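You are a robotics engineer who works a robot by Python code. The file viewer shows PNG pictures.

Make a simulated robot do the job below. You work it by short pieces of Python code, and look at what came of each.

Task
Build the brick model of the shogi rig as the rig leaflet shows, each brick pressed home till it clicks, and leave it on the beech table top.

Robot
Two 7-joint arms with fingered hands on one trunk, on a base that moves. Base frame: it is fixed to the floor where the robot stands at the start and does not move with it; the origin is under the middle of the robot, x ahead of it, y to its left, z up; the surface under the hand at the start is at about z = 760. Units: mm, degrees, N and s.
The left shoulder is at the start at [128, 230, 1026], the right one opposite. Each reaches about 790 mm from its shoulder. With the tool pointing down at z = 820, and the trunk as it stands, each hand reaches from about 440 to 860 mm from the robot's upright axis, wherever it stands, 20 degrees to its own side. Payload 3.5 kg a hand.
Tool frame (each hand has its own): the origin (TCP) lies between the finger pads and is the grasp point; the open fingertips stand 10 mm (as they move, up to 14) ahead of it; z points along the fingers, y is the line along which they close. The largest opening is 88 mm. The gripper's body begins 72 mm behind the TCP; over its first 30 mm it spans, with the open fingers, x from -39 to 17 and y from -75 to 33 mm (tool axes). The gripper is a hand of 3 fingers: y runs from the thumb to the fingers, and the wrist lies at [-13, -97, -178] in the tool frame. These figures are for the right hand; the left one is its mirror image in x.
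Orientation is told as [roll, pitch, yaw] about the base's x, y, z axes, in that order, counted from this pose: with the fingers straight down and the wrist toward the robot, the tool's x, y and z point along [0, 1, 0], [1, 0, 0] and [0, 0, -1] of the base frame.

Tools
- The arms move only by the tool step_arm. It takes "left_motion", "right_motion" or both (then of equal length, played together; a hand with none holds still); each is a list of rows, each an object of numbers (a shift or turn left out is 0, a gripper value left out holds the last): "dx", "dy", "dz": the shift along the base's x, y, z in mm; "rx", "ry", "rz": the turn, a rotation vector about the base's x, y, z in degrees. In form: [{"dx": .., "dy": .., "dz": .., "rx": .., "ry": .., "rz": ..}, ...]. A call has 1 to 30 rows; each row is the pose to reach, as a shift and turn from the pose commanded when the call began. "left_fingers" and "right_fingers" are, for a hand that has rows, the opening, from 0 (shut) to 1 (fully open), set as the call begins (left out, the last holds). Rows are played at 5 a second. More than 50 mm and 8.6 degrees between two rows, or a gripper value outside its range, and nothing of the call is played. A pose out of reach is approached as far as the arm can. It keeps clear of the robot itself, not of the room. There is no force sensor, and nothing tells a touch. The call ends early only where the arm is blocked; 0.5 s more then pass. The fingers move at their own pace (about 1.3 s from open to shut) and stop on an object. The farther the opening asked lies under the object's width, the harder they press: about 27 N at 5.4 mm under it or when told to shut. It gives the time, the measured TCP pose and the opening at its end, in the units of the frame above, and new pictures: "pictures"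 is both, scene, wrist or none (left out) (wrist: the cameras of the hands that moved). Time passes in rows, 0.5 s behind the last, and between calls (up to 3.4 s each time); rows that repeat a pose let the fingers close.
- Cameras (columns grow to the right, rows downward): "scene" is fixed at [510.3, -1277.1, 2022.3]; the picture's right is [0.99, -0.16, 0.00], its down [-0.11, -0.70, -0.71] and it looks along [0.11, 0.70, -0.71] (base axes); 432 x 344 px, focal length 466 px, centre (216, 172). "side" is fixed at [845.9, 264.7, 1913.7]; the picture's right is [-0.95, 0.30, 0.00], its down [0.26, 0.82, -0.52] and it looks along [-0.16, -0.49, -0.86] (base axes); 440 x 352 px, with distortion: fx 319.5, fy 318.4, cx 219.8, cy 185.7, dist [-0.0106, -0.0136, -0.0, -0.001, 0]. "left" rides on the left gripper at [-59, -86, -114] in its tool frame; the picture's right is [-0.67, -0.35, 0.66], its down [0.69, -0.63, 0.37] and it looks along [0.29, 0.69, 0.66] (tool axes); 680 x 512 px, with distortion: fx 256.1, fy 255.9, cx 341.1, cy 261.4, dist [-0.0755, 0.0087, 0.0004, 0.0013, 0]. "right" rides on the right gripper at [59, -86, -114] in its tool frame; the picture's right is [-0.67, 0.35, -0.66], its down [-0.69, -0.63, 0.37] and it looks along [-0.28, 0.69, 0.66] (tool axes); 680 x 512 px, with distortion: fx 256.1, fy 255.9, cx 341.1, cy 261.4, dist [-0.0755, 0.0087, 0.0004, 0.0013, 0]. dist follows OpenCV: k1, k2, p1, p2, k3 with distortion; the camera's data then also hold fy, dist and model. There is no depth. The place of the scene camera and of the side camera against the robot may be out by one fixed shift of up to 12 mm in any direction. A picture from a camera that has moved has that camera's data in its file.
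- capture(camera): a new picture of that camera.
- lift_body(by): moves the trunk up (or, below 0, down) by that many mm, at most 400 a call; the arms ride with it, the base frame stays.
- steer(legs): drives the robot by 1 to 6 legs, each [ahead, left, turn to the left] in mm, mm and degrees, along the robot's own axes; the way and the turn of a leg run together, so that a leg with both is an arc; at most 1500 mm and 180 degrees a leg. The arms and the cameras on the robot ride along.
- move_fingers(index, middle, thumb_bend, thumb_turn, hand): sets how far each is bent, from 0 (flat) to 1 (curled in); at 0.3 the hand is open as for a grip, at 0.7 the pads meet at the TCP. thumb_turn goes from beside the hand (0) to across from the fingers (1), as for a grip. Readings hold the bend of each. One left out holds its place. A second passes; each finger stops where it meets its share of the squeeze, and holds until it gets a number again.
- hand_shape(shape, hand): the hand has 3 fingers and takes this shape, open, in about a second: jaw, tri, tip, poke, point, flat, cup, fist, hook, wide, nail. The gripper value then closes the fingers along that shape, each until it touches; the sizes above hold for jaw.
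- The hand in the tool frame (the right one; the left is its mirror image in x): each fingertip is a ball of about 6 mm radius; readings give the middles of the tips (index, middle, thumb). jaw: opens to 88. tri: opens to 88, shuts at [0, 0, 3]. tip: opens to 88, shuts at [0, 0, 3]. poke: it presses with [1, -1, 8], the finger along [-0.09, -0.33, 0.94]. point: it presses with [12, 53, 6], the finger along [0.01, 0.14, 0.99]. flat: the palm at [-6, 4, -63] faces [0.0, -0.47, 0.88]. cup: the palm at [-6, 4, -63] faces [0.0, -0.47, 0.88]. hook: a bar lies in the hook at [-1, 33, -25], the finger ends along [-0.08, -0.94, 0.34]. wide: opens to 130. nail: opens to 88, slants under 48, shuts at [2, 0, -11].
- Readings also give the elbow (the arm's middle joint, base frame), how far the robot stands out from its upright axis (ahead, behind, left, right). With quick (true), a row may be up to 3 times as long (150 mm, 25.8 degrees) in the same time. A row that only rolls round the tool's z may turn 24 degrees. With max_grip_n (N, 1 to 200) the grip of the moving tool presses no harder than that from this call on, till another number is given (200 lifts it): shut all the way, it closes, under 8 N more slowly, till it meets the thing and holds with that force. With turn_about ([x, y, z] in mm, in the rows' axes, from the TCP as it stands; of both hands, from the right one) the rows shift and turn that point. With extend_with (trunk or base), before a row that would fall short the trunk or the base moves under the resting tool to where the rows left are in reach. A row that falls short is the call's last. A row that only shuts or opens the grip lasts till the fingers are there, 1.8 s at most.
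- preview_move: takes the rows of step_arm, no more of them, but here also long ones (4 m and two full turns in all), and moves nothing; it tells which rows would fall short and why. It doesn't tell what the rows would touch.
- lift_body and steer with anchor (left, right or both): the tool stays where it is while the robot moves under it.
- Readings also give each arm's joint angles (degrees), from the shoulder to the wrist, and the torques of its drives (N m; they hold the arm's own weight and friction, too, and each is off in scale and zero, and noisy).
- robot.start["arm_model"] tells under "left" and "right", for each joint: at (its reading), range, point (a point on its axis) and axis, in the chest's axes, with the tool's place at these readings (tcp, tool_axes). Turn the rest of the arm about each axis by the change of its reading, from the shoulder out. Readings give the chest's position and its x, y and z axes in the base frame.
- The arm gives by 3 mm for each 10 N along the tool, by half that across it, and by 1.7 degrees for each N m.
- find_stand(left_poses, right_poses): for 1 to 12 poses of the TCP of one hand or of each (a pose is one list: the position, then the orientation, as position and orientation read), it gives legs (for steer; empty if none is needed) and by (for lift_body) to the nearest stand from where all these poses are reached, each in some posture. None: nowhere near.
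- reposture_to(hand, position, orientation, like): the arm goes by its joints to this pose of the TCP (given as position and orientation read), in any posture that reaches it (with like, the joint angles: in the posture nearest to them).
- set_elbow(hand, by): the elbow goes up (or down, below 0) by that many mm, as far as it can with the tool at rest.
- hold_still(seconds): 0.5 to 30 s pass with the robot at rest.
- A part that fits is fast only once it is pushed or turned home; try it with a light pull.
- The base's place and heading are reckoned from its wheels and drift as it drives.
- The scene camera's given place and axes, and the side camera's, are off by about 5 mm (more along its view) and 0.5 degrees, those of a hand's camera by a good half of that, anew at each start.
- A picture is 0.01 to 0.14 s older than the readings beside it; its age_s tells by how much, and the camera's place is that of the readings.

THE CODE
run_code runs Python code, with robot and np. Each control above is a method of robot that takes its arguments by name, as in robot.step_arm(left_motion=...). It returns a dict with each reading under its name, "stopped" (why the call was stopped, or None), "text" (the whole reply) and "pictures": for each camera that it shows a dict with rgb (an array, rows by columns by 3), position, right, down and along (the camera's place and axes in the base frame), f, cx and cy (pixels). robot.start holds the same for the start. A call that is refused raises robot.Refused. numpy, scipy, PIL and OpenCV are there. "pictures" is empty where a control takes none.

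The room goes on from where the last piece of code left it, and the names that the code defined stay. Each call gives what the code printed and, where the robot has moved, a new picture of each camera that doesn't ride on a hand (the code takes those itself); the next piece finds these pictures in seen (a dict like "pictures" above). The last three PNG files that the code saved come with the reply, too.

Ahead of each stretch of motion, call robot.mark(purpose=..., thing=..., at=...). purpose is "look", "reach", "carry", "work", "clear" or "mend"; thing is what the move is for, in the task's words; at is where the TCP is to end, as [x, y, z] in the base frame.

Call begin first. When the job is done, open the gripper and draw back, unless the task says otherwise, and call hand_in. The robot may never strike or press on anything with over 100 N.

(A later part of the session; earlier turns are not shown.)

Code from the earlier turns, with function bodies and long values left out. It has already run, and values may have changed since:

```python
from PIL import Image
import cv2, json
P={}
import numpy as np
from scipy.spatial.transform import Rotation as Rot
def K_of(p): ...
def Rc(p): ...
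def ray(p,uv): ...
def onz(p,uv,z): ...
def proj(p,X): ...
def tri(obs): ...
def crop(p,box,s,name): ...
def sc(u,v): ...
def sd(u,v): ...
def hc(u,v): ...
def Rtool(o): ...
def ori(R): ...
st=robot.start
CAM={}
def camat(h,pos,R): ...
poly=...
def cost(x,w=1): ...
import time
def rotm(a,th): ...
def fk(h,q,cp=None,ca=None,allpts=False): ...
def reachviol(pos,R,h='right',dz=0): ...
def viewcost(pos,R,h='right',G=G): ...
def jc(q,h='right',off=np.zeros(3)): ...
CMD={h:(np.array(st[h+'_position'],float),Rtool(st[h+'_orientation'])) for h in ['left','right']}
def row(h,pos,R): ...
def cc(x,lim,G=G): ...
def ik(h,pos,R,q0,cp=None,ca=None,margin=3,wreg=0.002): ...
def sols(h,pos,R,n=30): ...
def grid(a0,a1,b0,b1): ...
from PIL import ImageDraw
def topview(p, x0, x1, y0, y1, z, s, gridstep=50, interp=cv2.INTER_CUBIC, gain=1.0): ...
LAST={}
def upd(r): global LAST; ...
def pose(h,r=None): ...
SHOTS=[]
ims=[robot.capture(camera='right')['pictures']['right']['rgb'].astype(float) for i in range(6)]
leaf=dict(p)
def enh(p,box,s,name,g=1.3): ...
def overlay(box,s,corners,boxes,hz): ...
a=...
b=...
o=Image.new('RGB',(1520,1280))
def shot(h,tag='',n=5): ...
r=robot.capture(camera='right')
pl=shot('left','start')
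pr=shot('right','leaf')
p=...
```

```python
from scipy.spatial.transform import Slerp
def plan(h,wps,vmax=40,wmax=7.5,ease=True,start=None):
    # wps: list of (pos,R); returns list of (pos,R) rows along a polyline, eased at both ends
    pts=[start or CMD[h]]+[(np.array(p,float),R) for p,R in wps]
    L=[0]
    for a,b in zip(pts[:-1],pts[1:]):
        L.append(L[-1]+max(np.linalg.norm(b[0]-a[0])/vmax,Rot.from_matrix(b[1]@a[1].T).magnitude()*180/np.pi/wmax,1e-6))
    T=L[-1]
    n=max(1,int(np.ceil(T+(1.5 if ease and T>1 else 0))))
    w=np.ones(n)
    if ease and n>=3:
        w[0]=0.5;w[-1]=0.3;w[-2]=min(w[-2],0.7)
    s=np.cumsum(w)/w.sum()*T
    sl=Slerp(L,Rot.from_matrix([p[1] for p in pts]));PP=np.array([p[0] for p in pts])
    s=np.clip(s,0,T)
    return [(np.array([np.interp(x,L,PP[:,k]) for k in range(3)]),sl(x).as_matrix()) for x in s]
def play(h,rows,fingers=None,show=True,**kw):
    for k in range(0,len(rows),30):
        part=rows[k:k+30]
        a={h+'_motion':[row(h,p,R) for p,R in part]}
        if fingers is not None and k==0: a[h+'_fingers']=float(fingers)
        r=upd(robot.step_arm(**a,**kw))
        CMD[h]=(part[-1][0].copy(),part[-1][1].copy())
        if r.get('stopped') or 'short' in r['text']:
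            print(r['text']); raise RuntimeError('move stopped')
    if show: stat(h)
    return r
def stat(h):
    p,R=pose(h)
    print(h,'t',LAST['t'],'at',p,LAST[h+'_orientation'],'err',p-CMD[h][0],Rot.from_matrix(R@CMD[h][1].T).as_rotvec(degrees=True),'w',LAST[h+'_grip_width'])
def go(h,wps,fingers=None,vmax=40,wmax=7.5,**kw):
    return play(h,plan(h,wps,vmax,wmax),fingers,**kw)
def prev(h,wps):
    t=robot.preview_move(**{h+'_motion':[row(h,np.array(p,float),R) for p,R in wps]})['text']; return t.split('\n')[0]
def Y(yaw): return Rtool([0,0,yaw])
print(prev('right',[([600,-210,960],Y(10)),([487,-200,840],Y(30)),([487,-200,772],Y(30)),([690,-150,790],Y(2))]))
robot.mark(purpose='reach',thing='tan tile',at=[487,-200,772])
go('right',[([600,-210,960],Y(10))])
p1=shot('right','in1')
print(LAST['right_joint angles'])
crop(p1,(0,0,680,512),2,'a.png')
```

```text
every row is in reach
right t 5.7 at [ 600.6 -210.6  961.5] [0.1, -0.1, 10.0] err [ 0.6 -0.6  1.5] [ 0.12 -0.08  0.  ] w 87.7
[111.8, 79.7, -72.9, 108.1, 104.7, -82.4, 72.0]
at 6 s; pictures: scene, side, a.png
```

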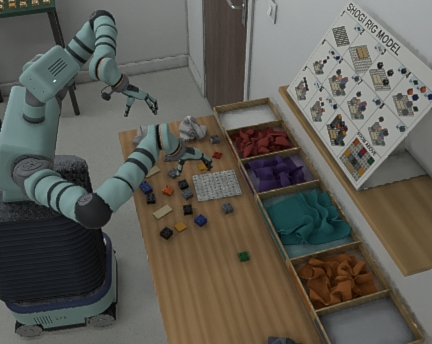

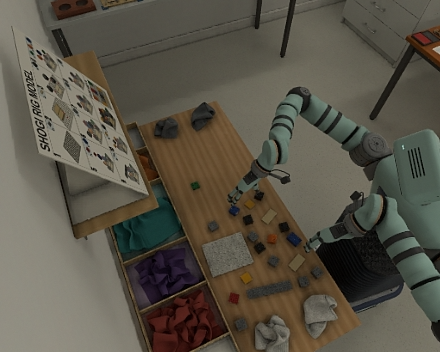

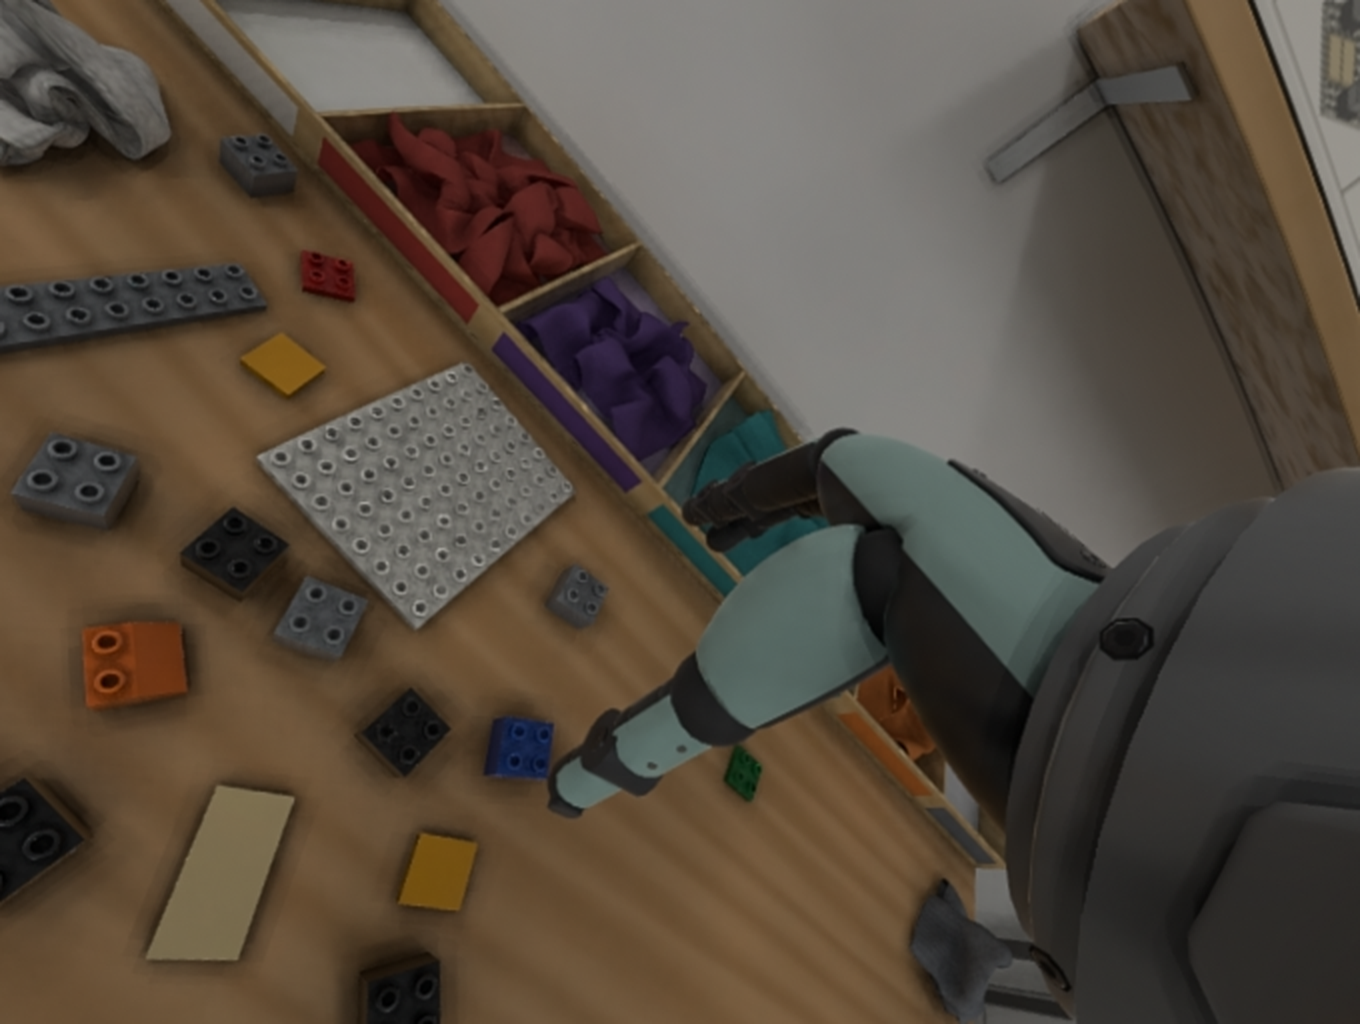

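```python
go('right',[([485,-198,825],Y(30))])
p2=shot('right','in2')
pl2=shot('left','see right hand')
print(LAST['right_joint angles'])
for p in (p1,p2):
    pos,R=p['tcp'];print(R.T@(p['position']-pos),Rot.from_matrix((Rc(p)@R)@CAM['right'][1].T).as_rotvec(degrees=True))
crop(p2,(0,0,680,512),2,'a.png')
enh(pl2,(480,40,680,300),4,'b.png',1.4)
```

```text
right t 7.2 at [ 484.  -199.2  825.2] [0.0, -0.1, 29.9] err [-1.  -1.2  0.2] [ 0.05 -0.09 -0.1 ] w 87.7
[89.8, 91.3, -73.1, 136.0, 80.6, -58.5, 64.3]
[  59.24  -87.58 -115.05] [-0.03 -0.27  0.14]
[  57.55  -84.83 -116.25] [-0.07 -0.11  0.07]
at 7 s; pictures: scene, side, a.png, b.png
```

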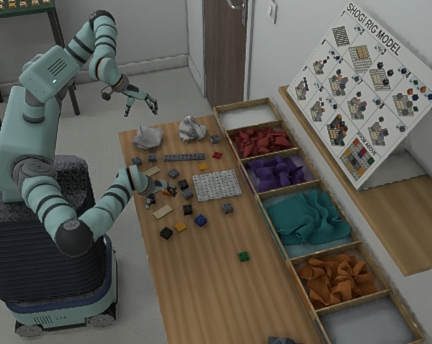

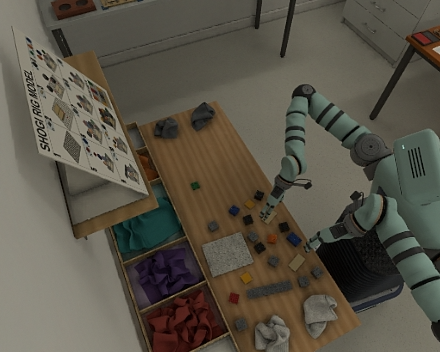

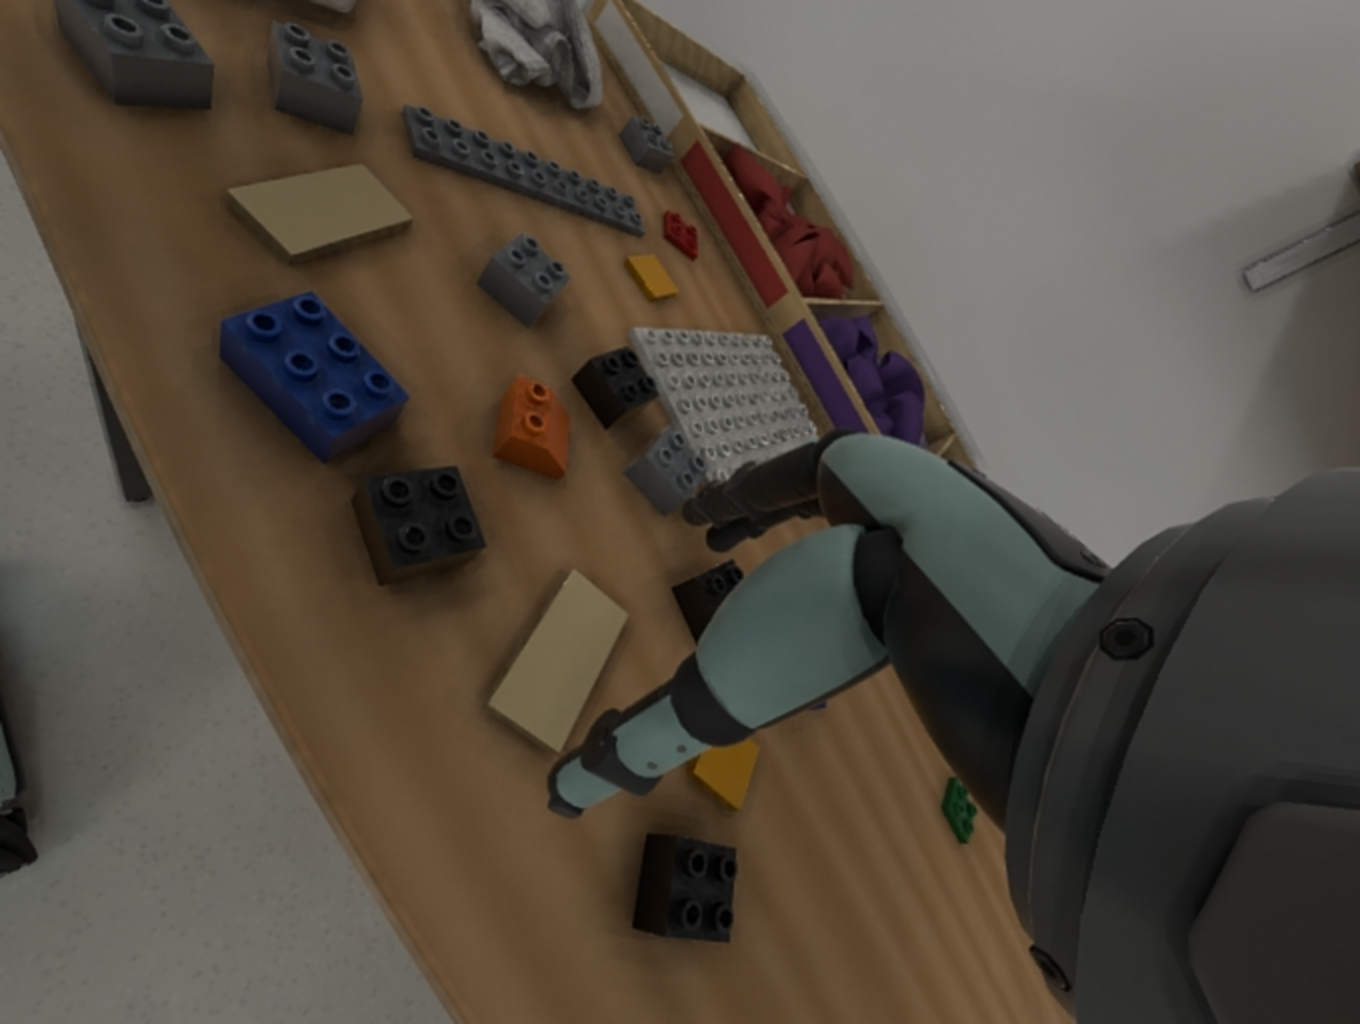

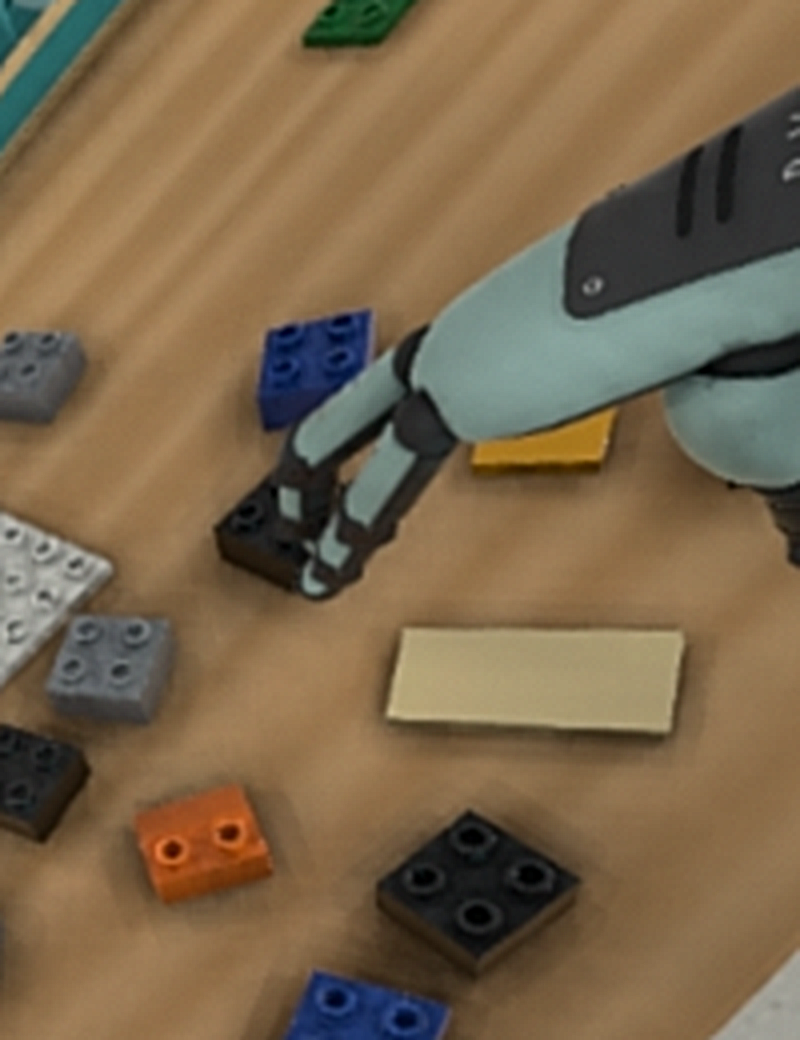

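```python
import os; print(os.cpu_count())
def zoom(p,box,s,name=None,g=1.5,gam=1.0):
    a=p['f32'] if 'f32' in p else p['rgb'].astype(np.float32)
    a=a[box[1]:box[3],box[0]:box[2]]
    a=cv2.resize(a,None,fx=s,fy=s,interpolation=cv2.INTER_CUBIC)
    a=255*np.clip(a*g/255,0,1)**(1/gam)
    im=Image.fromarray(a.astype(np.uint8))
    if name: im.save(name)
    return im
zoom(p2,(100,70,330,300),6,'a.png',1.5,1.3)
zoom(p1,(80,160,310,340),6,'b.png',1.4,1.1)
try:
    import numba;print('numba')
except Exception as e: print(e)
```

```text
2
No module named 'numba'
at 7 s; pictures: a.png, b.png
```

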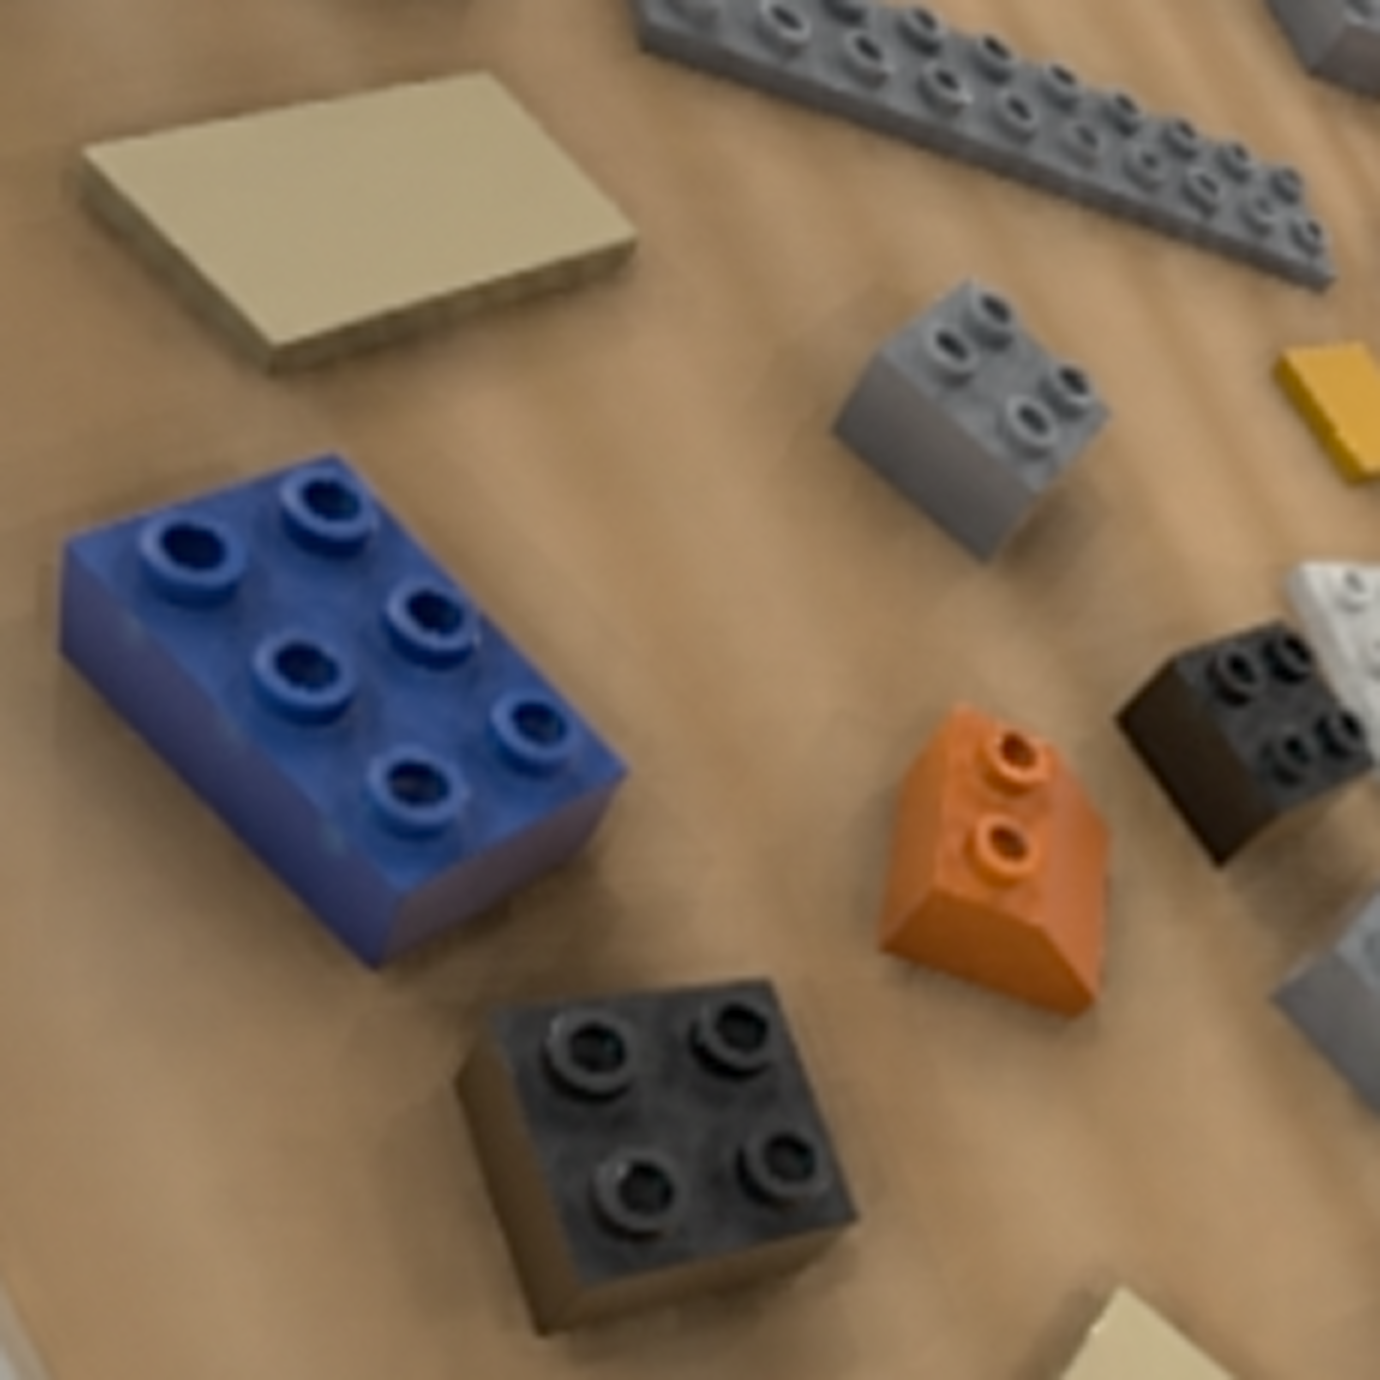

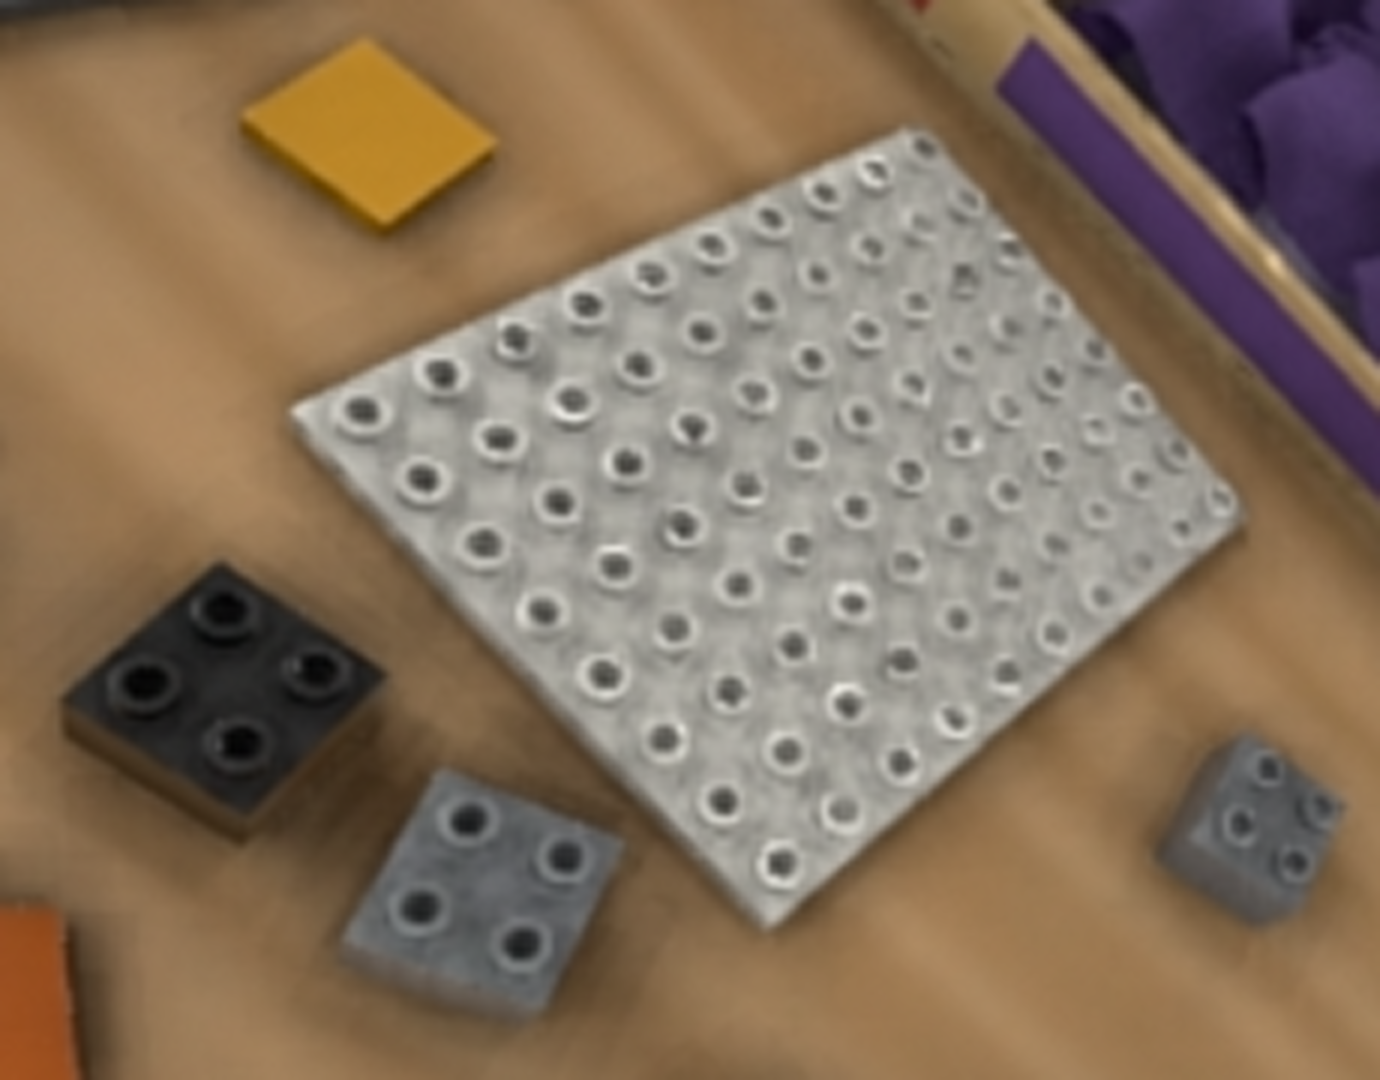

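```python
src=r'''
from scipy.ndimage import map_coordinates
DIM=dict(HB=19.2,HP=6.4,HS=3.6,gap=0.1,ZT=760.,HBASE=6.4)
def Rz(a): return rotm([0,0,1.],np.radians(a))
def rv2R(v): 
    n=np.linalg.norm(v); return np.eye(3) if n<1e-12 else rotm(v,np.radians(n))
def mk(nx,ny,kind,x,y,yaw,studs=True):
    return dict(nx=nx,ny=ny,kind=kind,studs=studs,t=np.array([x,y,DIM['ZT']],float),R=Rz(yaw),on='table')
def yawof(R): return np.degrees(np.arctan2(R[1,0],R[0,0]))
def hgt(o,D=DIM): return {'B':D['HB'],'S':D['HB'],'P':D['HP'],'base':D['HBASE']}[o['kind']]
def verts(o,D=DIM):
    a=o['nx']*8-D['gap'];b=o['ny']*8-D['gap'];h=hgt(o,D)
    if o['kind']=='S':
        prof=[(-a,0),(a,0),(a,D.get('lip',3.4)),(0,h),(-a,h)]
    else: prof=[(-a,0),(a,0),(a,h),(-a,h)]
    return np.array([(x,-b,z) for x,z in prof]+[(x,b,z) for x,z in prof])
def topo(o):
    n=5 if o['kind']=='S' else 4
    V=verts(o);N=[]
    for i in range(n):
        d=V[(i+1)%n]-V[i];v=np.array([d[2],0,-d[0]]);N.append((v/np.linalg.norm(v),V[i]))
    N+=[(np.array([0,-1.,0]),V[0]),(np.array([0,1.,0]),V[n])]
    E=[]
    for i in range(n):
        j=(i+1)%n
        E+=[(i,j,i,n),(i+n,j+n,i,n+1),(j,j+n,i,j)]
    return V,N,E
def studs(o,D=DIM):
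    if not o['studs']: return np.zeros((0,3))
    xs=(np.arange(o['nx'])-(o['nx']-1)/2)*16; ys=(np.arange(o['ny'])-(o['ny']-1)/2)*16
    if o['kind']=='S': xs=xs[:1]
    return np.array([(x,y,hgt(o,D)+D['HS']) for x in xs for y in ys])
def W(o,X): return X@o['R'].T+o['t']
def occluded(C,X,parts,skip=None,grow=0.4,studs_too=True):
    occ=np.zeros(len(X),bool)
    if len(X)==0: return occ
    for k,o in parts.items():
        c=(C-o['t'])@o['R']; x=(X-o['t'])@o['R']; d=x-c; L=np.linalg.norm(d,axis=1)
        if k!=skip:
            V,N,E=topo(o); t0=np.zeros(len(X));t1=1-0.9/L
            for n,p in N:
                den=d@n; num=(p-c)@n+grow
                with np.errstate(divide='ignore',invalid='ignore'): t=num/den
                t1=np.where(den>0,np.minimum(t1,t),t1); t0=np.where(den<0,np.maximum(t0,t),t0)
            occ|=t0<t1
        if studs_too and o['studs']:
            S=studs(o)
            for z in (S[0,2],S[0,2]-DIM['HS']*0.6):
                with np.errstate(divide='ignore',invalid='ignore'): t=(z-c[2])/d[:,2]
                q=c[:2]+d[:,:2]*t[:,None]
                dd=np.linalg.norm(q[:,None]-S[None,:,:2],axis=2).min(1)
                occ|=(t>0)&(t<1-0.5/L)&(dd<5.3)
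    return occ
def inimg(p,X,uv,m=5):
    c=(X-p['position'])@Rc(p).T
    ok=(c[:,2]>10)&(np.hypot(c[:,0],c[:,1])<1.9*c[:,2])&(uv[:,0]>m)&(uv[:,0]<679-m)&(uv[:,1]>m)&(uv[:,1]<511-m)
    if p.get('mask') is not None:
        u=np.clip(np.nan_to_num(uv),0,[679,511]).round().astype(int); ok&=~p['mask'][u[:,1],u[:,0]]
    return ok
def gimg(p):
    if 'g' not in p:
        a=p['f32'] if 'f32' in p else p['rgb'].astype(np.float32)
        p['g']=a.astype(np.float32); p['lum']=a.mean(2).astype(np.float32)
    return p['g']
def samp(im,uv):
    sh=uv.shape[:-1]; u=uv.reshape(-1,2).astype(np.float32)
    if im.ndim==2: return map_coordinates(im,[u[:,1],u[:,0]],order=1,mode='nearest').reshape(sh)
    return np.stack([map_coordinates(im[...,k],[u[:,1],u[:,0]],order=1,mode='nearest') for k in range(3)],-1).reshape(sh+(3,))
def edgepts(p,k,parts,step=2.5):
    o=parts[k];V,N,E=topo(o);C=p['position'];c=(C-o['t'])@o['R']
    fr=[(c-q)@n/np.linalg.norm(c-q) for n,q in N]
    uvV=proj(p,W(o,V)); A=[];B=[];T=[]
    cc=(W(o,V)-C)@Rc(p).T
    if cc[:,2].min()<10 or (np.hypot(cc[:,0],cc[:,1])/cc[:,2]).min()>2: return None
    for a,b,f,g in E:
        if max(fr[f],fr[g])<=0.0: continue
        L=min(np.linalg.norm(uvV[a]-uvV[b]),400); n=int((L-3)/step)
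        if n<1: continue
        t=(1.5+(np.arange(n)+0.5)*(L-3)/n)/L
        A+=[a]*n;B+=[b]*n;T+=list(t)
    if not A: return None
    A,B,T=np.array(A),np.array(B),np.array(T)
    X=W(o,V[A]*(1-T[:,None])+V[B]*T[:,None]); uv=proj(p,X)
    d=(V[B]-V[A])@o['R'].T; d/=np.linalg.norm(d,axis=1,keepdims=True)
    tg=proj(p,X+0.1*d)-uv; tg/=np.linalg.norm(tg,axis=1,keepdims=True)+1e-12
    ok=inimg(p,X,uv)
    idx=np.where(ok)[0]; ok[idx]=~occluded(C,X[idx],parts,skip=k)
    if not ok.any(): return None
    return A[ok],B[ok],T[ok],uv[ok],tg[ok]
def measure(p,k,parts,win=2.0,dostud=True,doedge=True,thr=2.0):
    g=gimg(p);o=parts[k];out=dict(k=k)
    e=edgepts(p,k,parts) if doedge else None
    if e is not None:
        A,B,T,uv,tg=e; nr=np.c_[-tg[:,1],tg[:,0]]
        s=np.arange(-win-0.75,win+0.76,0.25)
        pr=np.mean([samp(g,uv[:,None]+nr[:,None]*s[None,:,None]+tg[:,None]*a) for a in(-1,0,1)],0)
        gr=np.linalg.norm(pr[:,6:]-pr[:,:-6],axis=2)/1.5; ss=s[3:-3]
        sc=gr*np.exp(-0.5*(ss/(win*0.9))**2)
        j=sc.argmax(1); ii=np.arange(len(j))
        for _ in range(3):
            jl=np.maximum(j-1,0);jr=np.minimum(j+1,len(ss)-1)
            j=np.where(gr[ii,jl]>gr[ii,j],jl,np.where(gr[ii,jr]>gr[ii,j],jr,j))
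        ok=(j>0)&(j<len(ss)-1)&(gr[ii,j]>thr); j=np.clip(j,1,len(ss)-2)
        a,b,c=gr[ii,j-1],gr[ii,j],gr[ii,j+1]
        off=ss[j]+0.25*np.clip(0.5*(a-c)/np.minimum(a-2*b+c,-1e-6),-1,1)
        w=np.clip(b/12,0.15,1)
        # edges that lie within 3 px of a parallel one are less sure
        dd=uv[:,None]-uv[None]; oth=(A[:,None]*20+B[:,None])!=(A[None]*20+B[None])
        near=((np.linalg.norm(dd,axis=2)<3.0)&oth&(np.abs(tg@tg.T)>0.9)).any(1)
        w=np.where(near,w*0.3,w)
        if ok.any(): out['e']=(A[ok],B[ok],T[ok],(uv+nr*off[:,None])[ok],nr[ok],w[ok])
    if dostud and o['studs']:
        S=studs(o);X=W(o,S);uv=proj(p,X);ok=inimg(p,X,uv,9)
        th=np.linspace(0,2*np.pi,16,endpoint=False);ci=np.c_[np.cos(th),np.sin(th),0*th]
        I=[];U=[];Wt=[]
        idx=np.where(ok)[0]
        if len(idx):
            XX=(X[idx][:,None]+(4.7*ci[::2]@o['R'].T)[None]).reshape(-1,3)
            bad=occluded(p['position'],XX,{a:b for a,b in parts.items() if a!=k},grow=0.2)|~inimg(p,XX,proj(p,XX))
            idx=idx[~bad.reshape(len(idx),-1).any(1)]
        for i in idx:
            ring=proj(p,X[i]+3.9*ci@o['R'].T); inn=proj(p,X[i]+np.r_[2.2*ci,1.2*ci[::2]]@o['R'].T)
            sv=np.linalg.svd(ring-ring.mean(0),compute_uv=False)/np.sqrt(8)
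            if sv[1]<1.5: continue
            ww=min(win,sv[1]*1.3)
            s=np.arange(-np.ceil(ww*4)/4,ww+0.26,0.25);dx,dy=np.meshgrid(s,s);sh=np.stack([dx,dy],-1)
            sc=samp(p['lum'],sh[:,:,None]+ring).mean(2)-samp(p['lum'],sh[:,:,None]+inn).mean(2)
            a,b=np.unravel_index(sc.argmax(),sc.shape)
            if a in(0,len(s)-1) or b in (0,len(s)-1) or sc[a,b]<2.5: continue
            f=lambda l,m,r:0.25*0.5*(l-r)/min(l-2*m+r,-1e-6)
            U.append(uv[i]+[s[b]+f(*sc[a,b-1:b+2]),s[a]+f(*sc[a-1:a+2,b])]);I.append(i);Wt.append(np.clip(sc[a,b]/12,0.3,1)*min(1,sv[1]/3))
        if I: out['s']=(np.array(I),np.array(U),np.array(Wt))
    return out
def resid(p,o,m,D=DIM,se=0.45,ss=0.3):
    r=[]
    if 'e' in m:
        A,B,T,uv,nr,w=m['e'];V=verts(o,D)
        r.append(((proj(p,W(o,V[A]*(1-T[:,None])+V[B]*T[:,None]))-uv)*nr).sum(1)*w/se)
    if 's' in m:
        I,U,w=m['s']; r.append(((proj(p,W(o,studs(o,D)[I]))-U)*w[:,None]/ss).ravel())
    return np.concatenate(r) if r else np.zeros(0)
def setcam(p,C,M):
    q=dict(p);q['position']=np.array(C,float);q['right'],q['down'],q['along']=M;return q
def orth(M):
    u,s,v=np.linalg.svd(M);return u@v
def draw(p,parts,box=(0,0,680,512),s=2,name='a.png',keys=None,g=1.4,gam=1.2):
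    im=zoom(p,box,s,None,g,gam);d=ImageDraw.Draw(im)
    f=lambda uv:(uv-[box[0],box[1]]+0.5)*s-0.5
    for k in keys or parts:
        e=edgepts(p,k,parts,step=max(0.7,5/s))
        if e is not None:
            for u,v in f(e[3]): d.rectangle([u-.5,v-.5,u+.5,v+.5],fill=(0,255,0))
        o=parts[k];X=W(o,studs(o))
        if len(X):
            uv=proj(p,X);ok=inimg(p,X,uv);X=X[ok];X=X[~occluded(p['position'],X,{a:b for a,b in parts.items() if a!=k})]
            th=np.linspace(0,2*np.pi,12 if s>3 else 1,endpoint=False);ci=np.c_[np.cos(th),np.sin(th),0*th]*(4.7 if s>3 else 0)
            for x in X:
                for u,v in f(proj(p,x+ci@o['R'].T)): d.rectangle([u-.5,v-.5,u+.5,v+.5],fill=(255,0,255))
    if name: im.save(name)
    return im
def polymask(polys,h='right',grow=3):
    m=np.zeros((512,680),np.uint8)
    for q in polys:
        q=np.array(q,float)
        if h=='left': q=np.c_[682-q[:,0],q[:,1]]
        cv2.fillPoly(m,[q.round().astype(np.int32)],1)
    return cv2.dilate(m,np.ones((2*grow+1,2*grow+1),np.uint8))>0
'''
open('vis.py','w').write(src);exec(src)
DIM['ZT']=761.
PARTS=dict(base=mk(10,8,'base',692,-102,2.8),tanA=mk(4,2,'P',488,-199,30,False),tanB=mk(4,2,'P',459,5,26,False),
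 yelA=mk(2,2,'P',541,-274,27,False),yelB=mk(2,2,'P',656,3,14,False),red=mk(2,2,'P',719,56,-28),green=mk(2,2,'P',725,-423,3),
 beam=mk(10,2,'P',592,63,-4),g1=mk(2,2,'B',722,143,3),g2=mk(2,2,'B',708,-220,12),g3=mk(2,2,'B',580,-135,30),g4=mk(2,2,'B',541,-27,38),
 g5=mk(2,2,'B',470,74,-4),g6=mk(2,2,'B',408,60,17),k1=mk(2,2,'B',570,-85,13),k2=mk(2,2,'B',572,-207,0),k3=mk(2,2,'B',494,-295,42),k4=mk(2,2,'B',451,-137,0),
 blue2=mk(2,2,'B',611,-262,37),blue3=mk(3,2,'B',434,-80,113),orange=mk(2,2,'S',516,-106,-28))
MOPEN={h:polymask([poly],h) for h in('left','right')}
p0=dict(P['right']);p0['f32']=p0['rgb'].astype(np.float32);p0['hand']='right';p0['tcp']=pose('right',st)
for p in (p0,p1,p2,pl,pr): p['mask']=MOPEN[p['hand']]
draw(p1,PARTS,name='a.png');draw(p2,PARTS,name='b.png');draw(pl,PARTS,name='c.png')
```

```text
at 7 s; pictures: a.png, b.png, c.png
```

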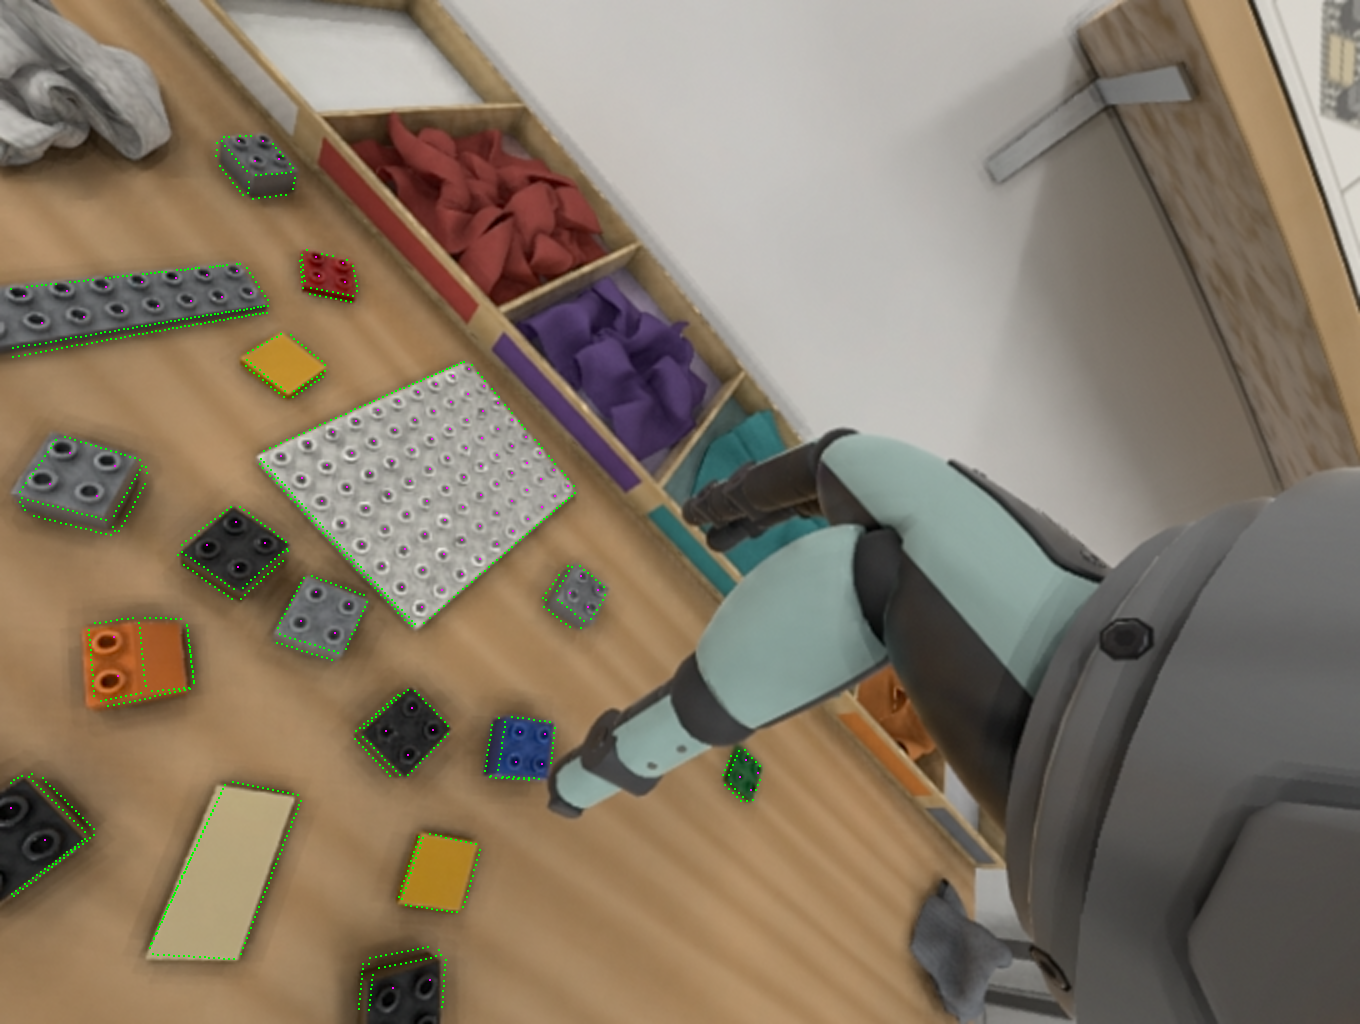

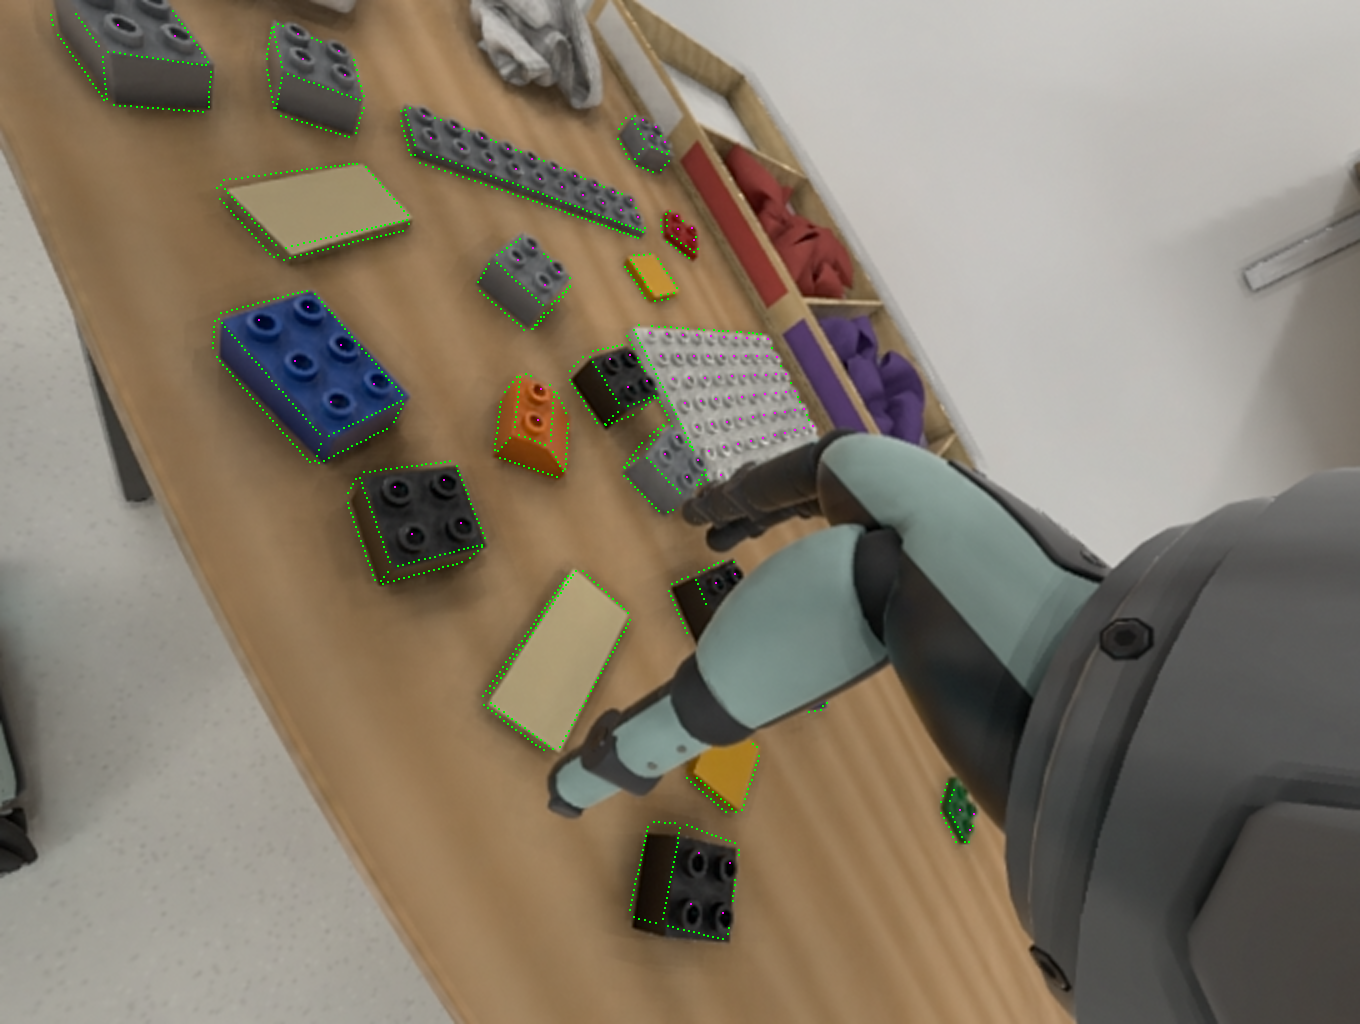

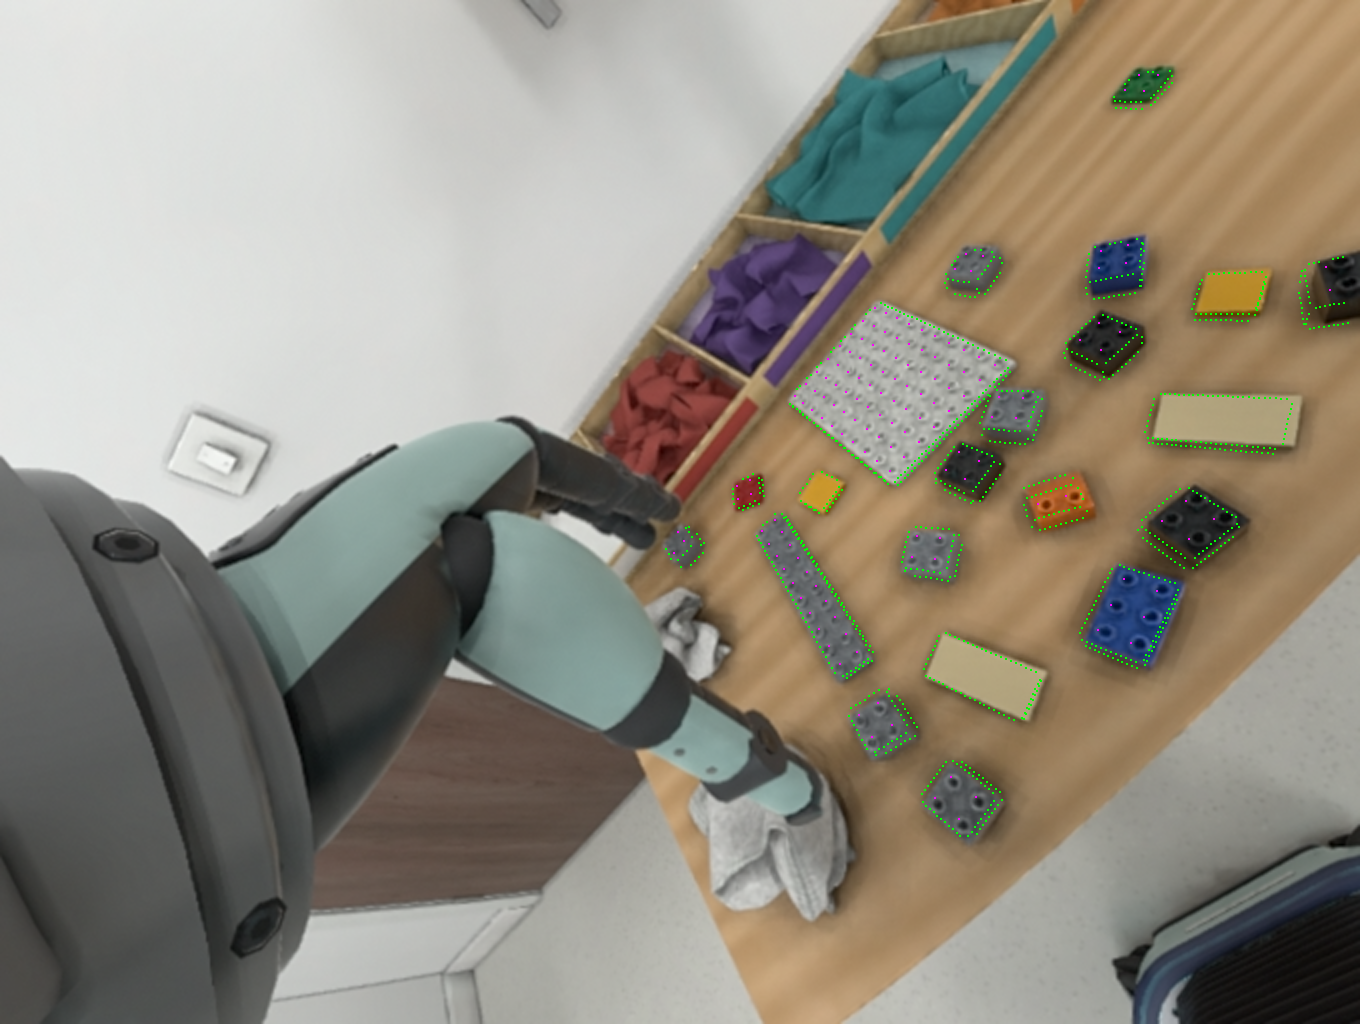

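```python
src2=r'''
def movecam(p,d): return setcam(p,p['position']+d[:3],Rc(p)@rv2R(d[3:]).T)
def movepart(o,d):
    q=dict(o)
    if len(d)==3: q['t']=o['t']+[d[0],d[1],0];q['R']=Rz(d[2])@o['R']
    else: q['t']=o['t']+d[:3];q['R']=rv2R(d[3:])@o['R']
    return q
def jac(f,n,r0,e=1e-3):
    J=np.zeros((len(r0),n))
    for i in range(n):
        d=np.zeros(n);d[i]=e;J[:,i]=(f(d)-r0)/e
    return J
def BA(cams,parts,wins,dims=(),sp=3.,sr=0.5,verbose=True):
    keys=list(parts);nc=len(cams);N=6*nc+3*len(keys)+len(dims)
    for win in wins:
        ms=[[measure(c,k,parts,win) for k in keys if k not in c.get('skip',())] for c in cams]
        for it in range(3):
            H=np.eye(N)*1e-4;b=np.zeros(N);tot=[]
            for ci,c in enumerate(cams):
                for m in ms[ci]:
                    o=parts[m['k']];r=resid(c,o,m)
                    if len(r)==0: continue
                    def fd(d):
                        D=dict(DIM)
                        for nme,x in zip(dims,d): D[nme]+=x
                        return resid(c,o,m,D)
                    J=np.c_[jac(lambda d:resid(movecam(c,d),o,m),6,r),jac(lambda d:resid(c,movepart(o,d),m),3,r),jac(fd,len(dims),r)]
                    w=1/(1+(r/(win*0.7))**2)*0.3
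                    ki=keys.index(m['k']);ix=np.r_[6*ci+np.arange(6),6*nc+3*ki+np.arange(3),N-len(dims)+np.arange(len(dims))].astype(int)
                    H[np.ix_(ix,ix)]+=J.T@(J*w[:,None]);b[ix]+=J.T@(w*r);tot.append(r)
                c0=c['prior'];r=np.r_[(c['position']-c0[0])/sp,Rot.from_matrix(Rc(c).T@c0[1]).as_rotvec(degrees=True)/sr]
                J=np.diag([1/sp]*3+[1/sr]*3);ix=6*ci+np.arange(6);H[np.ix_(ix,ix)]+=J.T@J;b[ix]+=J.T@r
            d=-np.linalg.solve(H,b)
            for ci in range(nc): cams[ci]=movecam(cams[ci],d[6*ci:6*ci+6])
            for ki,k in enumerate(keys): parts[k]=movepart(parts[k],d[6*nc+3*ki:6*nc+3*ki+3])
            for j,nme in enumerate(dims): DIM[nme]+=d[N-len(dims)+j]
        if verbose: tot=np.concatenate(tot);print(win,len(tot),'med',np.median(np.abs(tot)).round(2),{k:round(v,2) for k,v in DIM.items()})
    return np.linalg.inv(H)
'''
open('vis.py','a').write(src2);exec(src2)
cams=[]
for p in (p0,pr,p1,p2,pl):
    gimg(p);c=setcam(p,p['position'],orth(Rc(p)));c['prior']=(c['position'].copy(),Rc(c));cams.append(c)
t0=time.time()
BA(cams,PARTS,[4,4,3,2.5])
C=BA(cams,PARTS,[2,1.5,1.5],dims=('HB','HP','HS','gap','HBASE'))
print(time.time()-t0)
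for k,o in PARTS.items(): print(k,o['t'],round(yawof(o['R']),1))
for c in cams:
    pos,R=c['tcp']
    print(c['hand'],'vs camdata',R.T@(c['position']-c['prior'][0]),R.T@Rot.from_matrix(Rc(c).T@c['prior'][1]).as_rotvec(degrees=True),'world',c['position']-c['prior'][0],'in tool',R.T@(c['position']-pos))
draw(cams[3],PARTS,(100,70,380,400),4,'a.png');draw(cams[2],PARTS,(0,120,320,500),4,'b.png')
```

```text
4 5795 med 0.56 {'HB': 19.2, 'HP': 6.4, 'HS': 3.6, 'gap': 0.1, 'ZT': 761.0, 'HBASE': 6.4}
4 5917 med 0.4 {'HB': 19.2, 'HP': 6.4, 'HS': 3.6, 'gap': 0.1, 'ZT': 761.0, 'HBASE': 6.4}
3 5888 med 0.37 {'HB': 19.2, 'HP': 6.4, 'HS': 3.6, 'gap': 0.1, 'ZT': 761.0, 'HBASE': 6.4}
2.5 5867 med 0.35 {'HB': 19.2, 'HP': 6.4, 'HS': 3.6, 'gap': 0.1, 'ZT': 761.0, 'HBASE': 6.4}
2 5791 med 0.27 {'HB': np.float64(18.8), 'HP': np.float64(6.26), 'HS': np.float64(4.64), 'gap': np.float64(0.25), 'ZT': 761.0, 'HBASE': np.float64(6.1)}
1.5 5599 med 0.25 {'HB': np.float64(18.76), 'HP': np.float64(6.22), 'HS': np.float64(4.67), 'gap': np.float64(0.25), 'ZT': 761.0, 'HBASE': np.float64(6.13)}
1.5 5582 med 0.25 {'HB': np.float64(18.76), 'HP': np.float64(6.22), 'HS': np.float64(4.67), 'gap': np.float64(0.25), 'ZT': 761.0, 'HBASE': np.float64(6.14)}
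22.386469841003418
base [ 691.8  -102.01  761.  ] 3.0
tanA [ 486.32 -199.36  761.  ] 32.6
tanB [459.02   4.7  761.  ] 29.3
yelA [ 541.21 -273.64  761.  ] 28.6
yelB [654.65   3.62 761.  ] 16.7
red [718.58  56.63 761.  ] -30.8
green [ 728.65 -424.03  761.  ] 7.9
beam [590.94  65.17 761.  ] -4.6
g1 [723.69 144.17 761.  ] 5.4
g2 [ 710.44 -221.58  761.  ] 17.2
g3 [ 579.76 -135.8   761.  ] 28.3
g4 [539.95 -23.71 761.  ] 39.0
g5 [468.11  76.57 761.  ] -4.5
g6 [407.1   61.86 761.  ] 19.3
k1 [570.35 -85.9  761.  ] 16.4
k2 [ 573.2  -207.74  761.  ] 1.1
k3 [ 491.9  -298.11  761.  ] 47.1
k4 [ 449.91 -137.92  761.  ] -0.9
blue2 [ 611.76 -262.28  761.  ] 36.4
blue3 [433.86 -79.58 761.  ] 115.9
orange [ 513.28 -106.32  761.  ] -28.4
right vs camdata [-0.87 -0.68 -2.92] [ 0.09 -0.23 -0.18] world [-0.67 -0.87  2.93] in tool [  58.93  -85.78 -116.78]
right vs camdata [-0.26 -0.45 -2.09] [ 0.2  -0.09 -0.03] world [-0.78 -1.67  1.11] in tool [  57.97  -85.42 -115.76]
right vs camdata [-0.61  1.08 -1.95] [ 0.17 -0.07 -0.14] world [ 1.17 -0.42  1.95] in tool [  58.63  -86.5  -117.  ]
right vs camdata [ 0.93 -1.63 -1.32] [ 0.06 -0.11 -0.06] world [-1.88 -0.01  1.32] in tool [  58.47  -86.46 -117.57]
left vs camdata [2.96 2.17 2.87] [ 0.02 -0.16  0.1 ] world [ 2.16  2.97 -2.87] in tool [ -55.74  -82.33 -111.08]
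at 7 s; pictures: a.png, b.png
```

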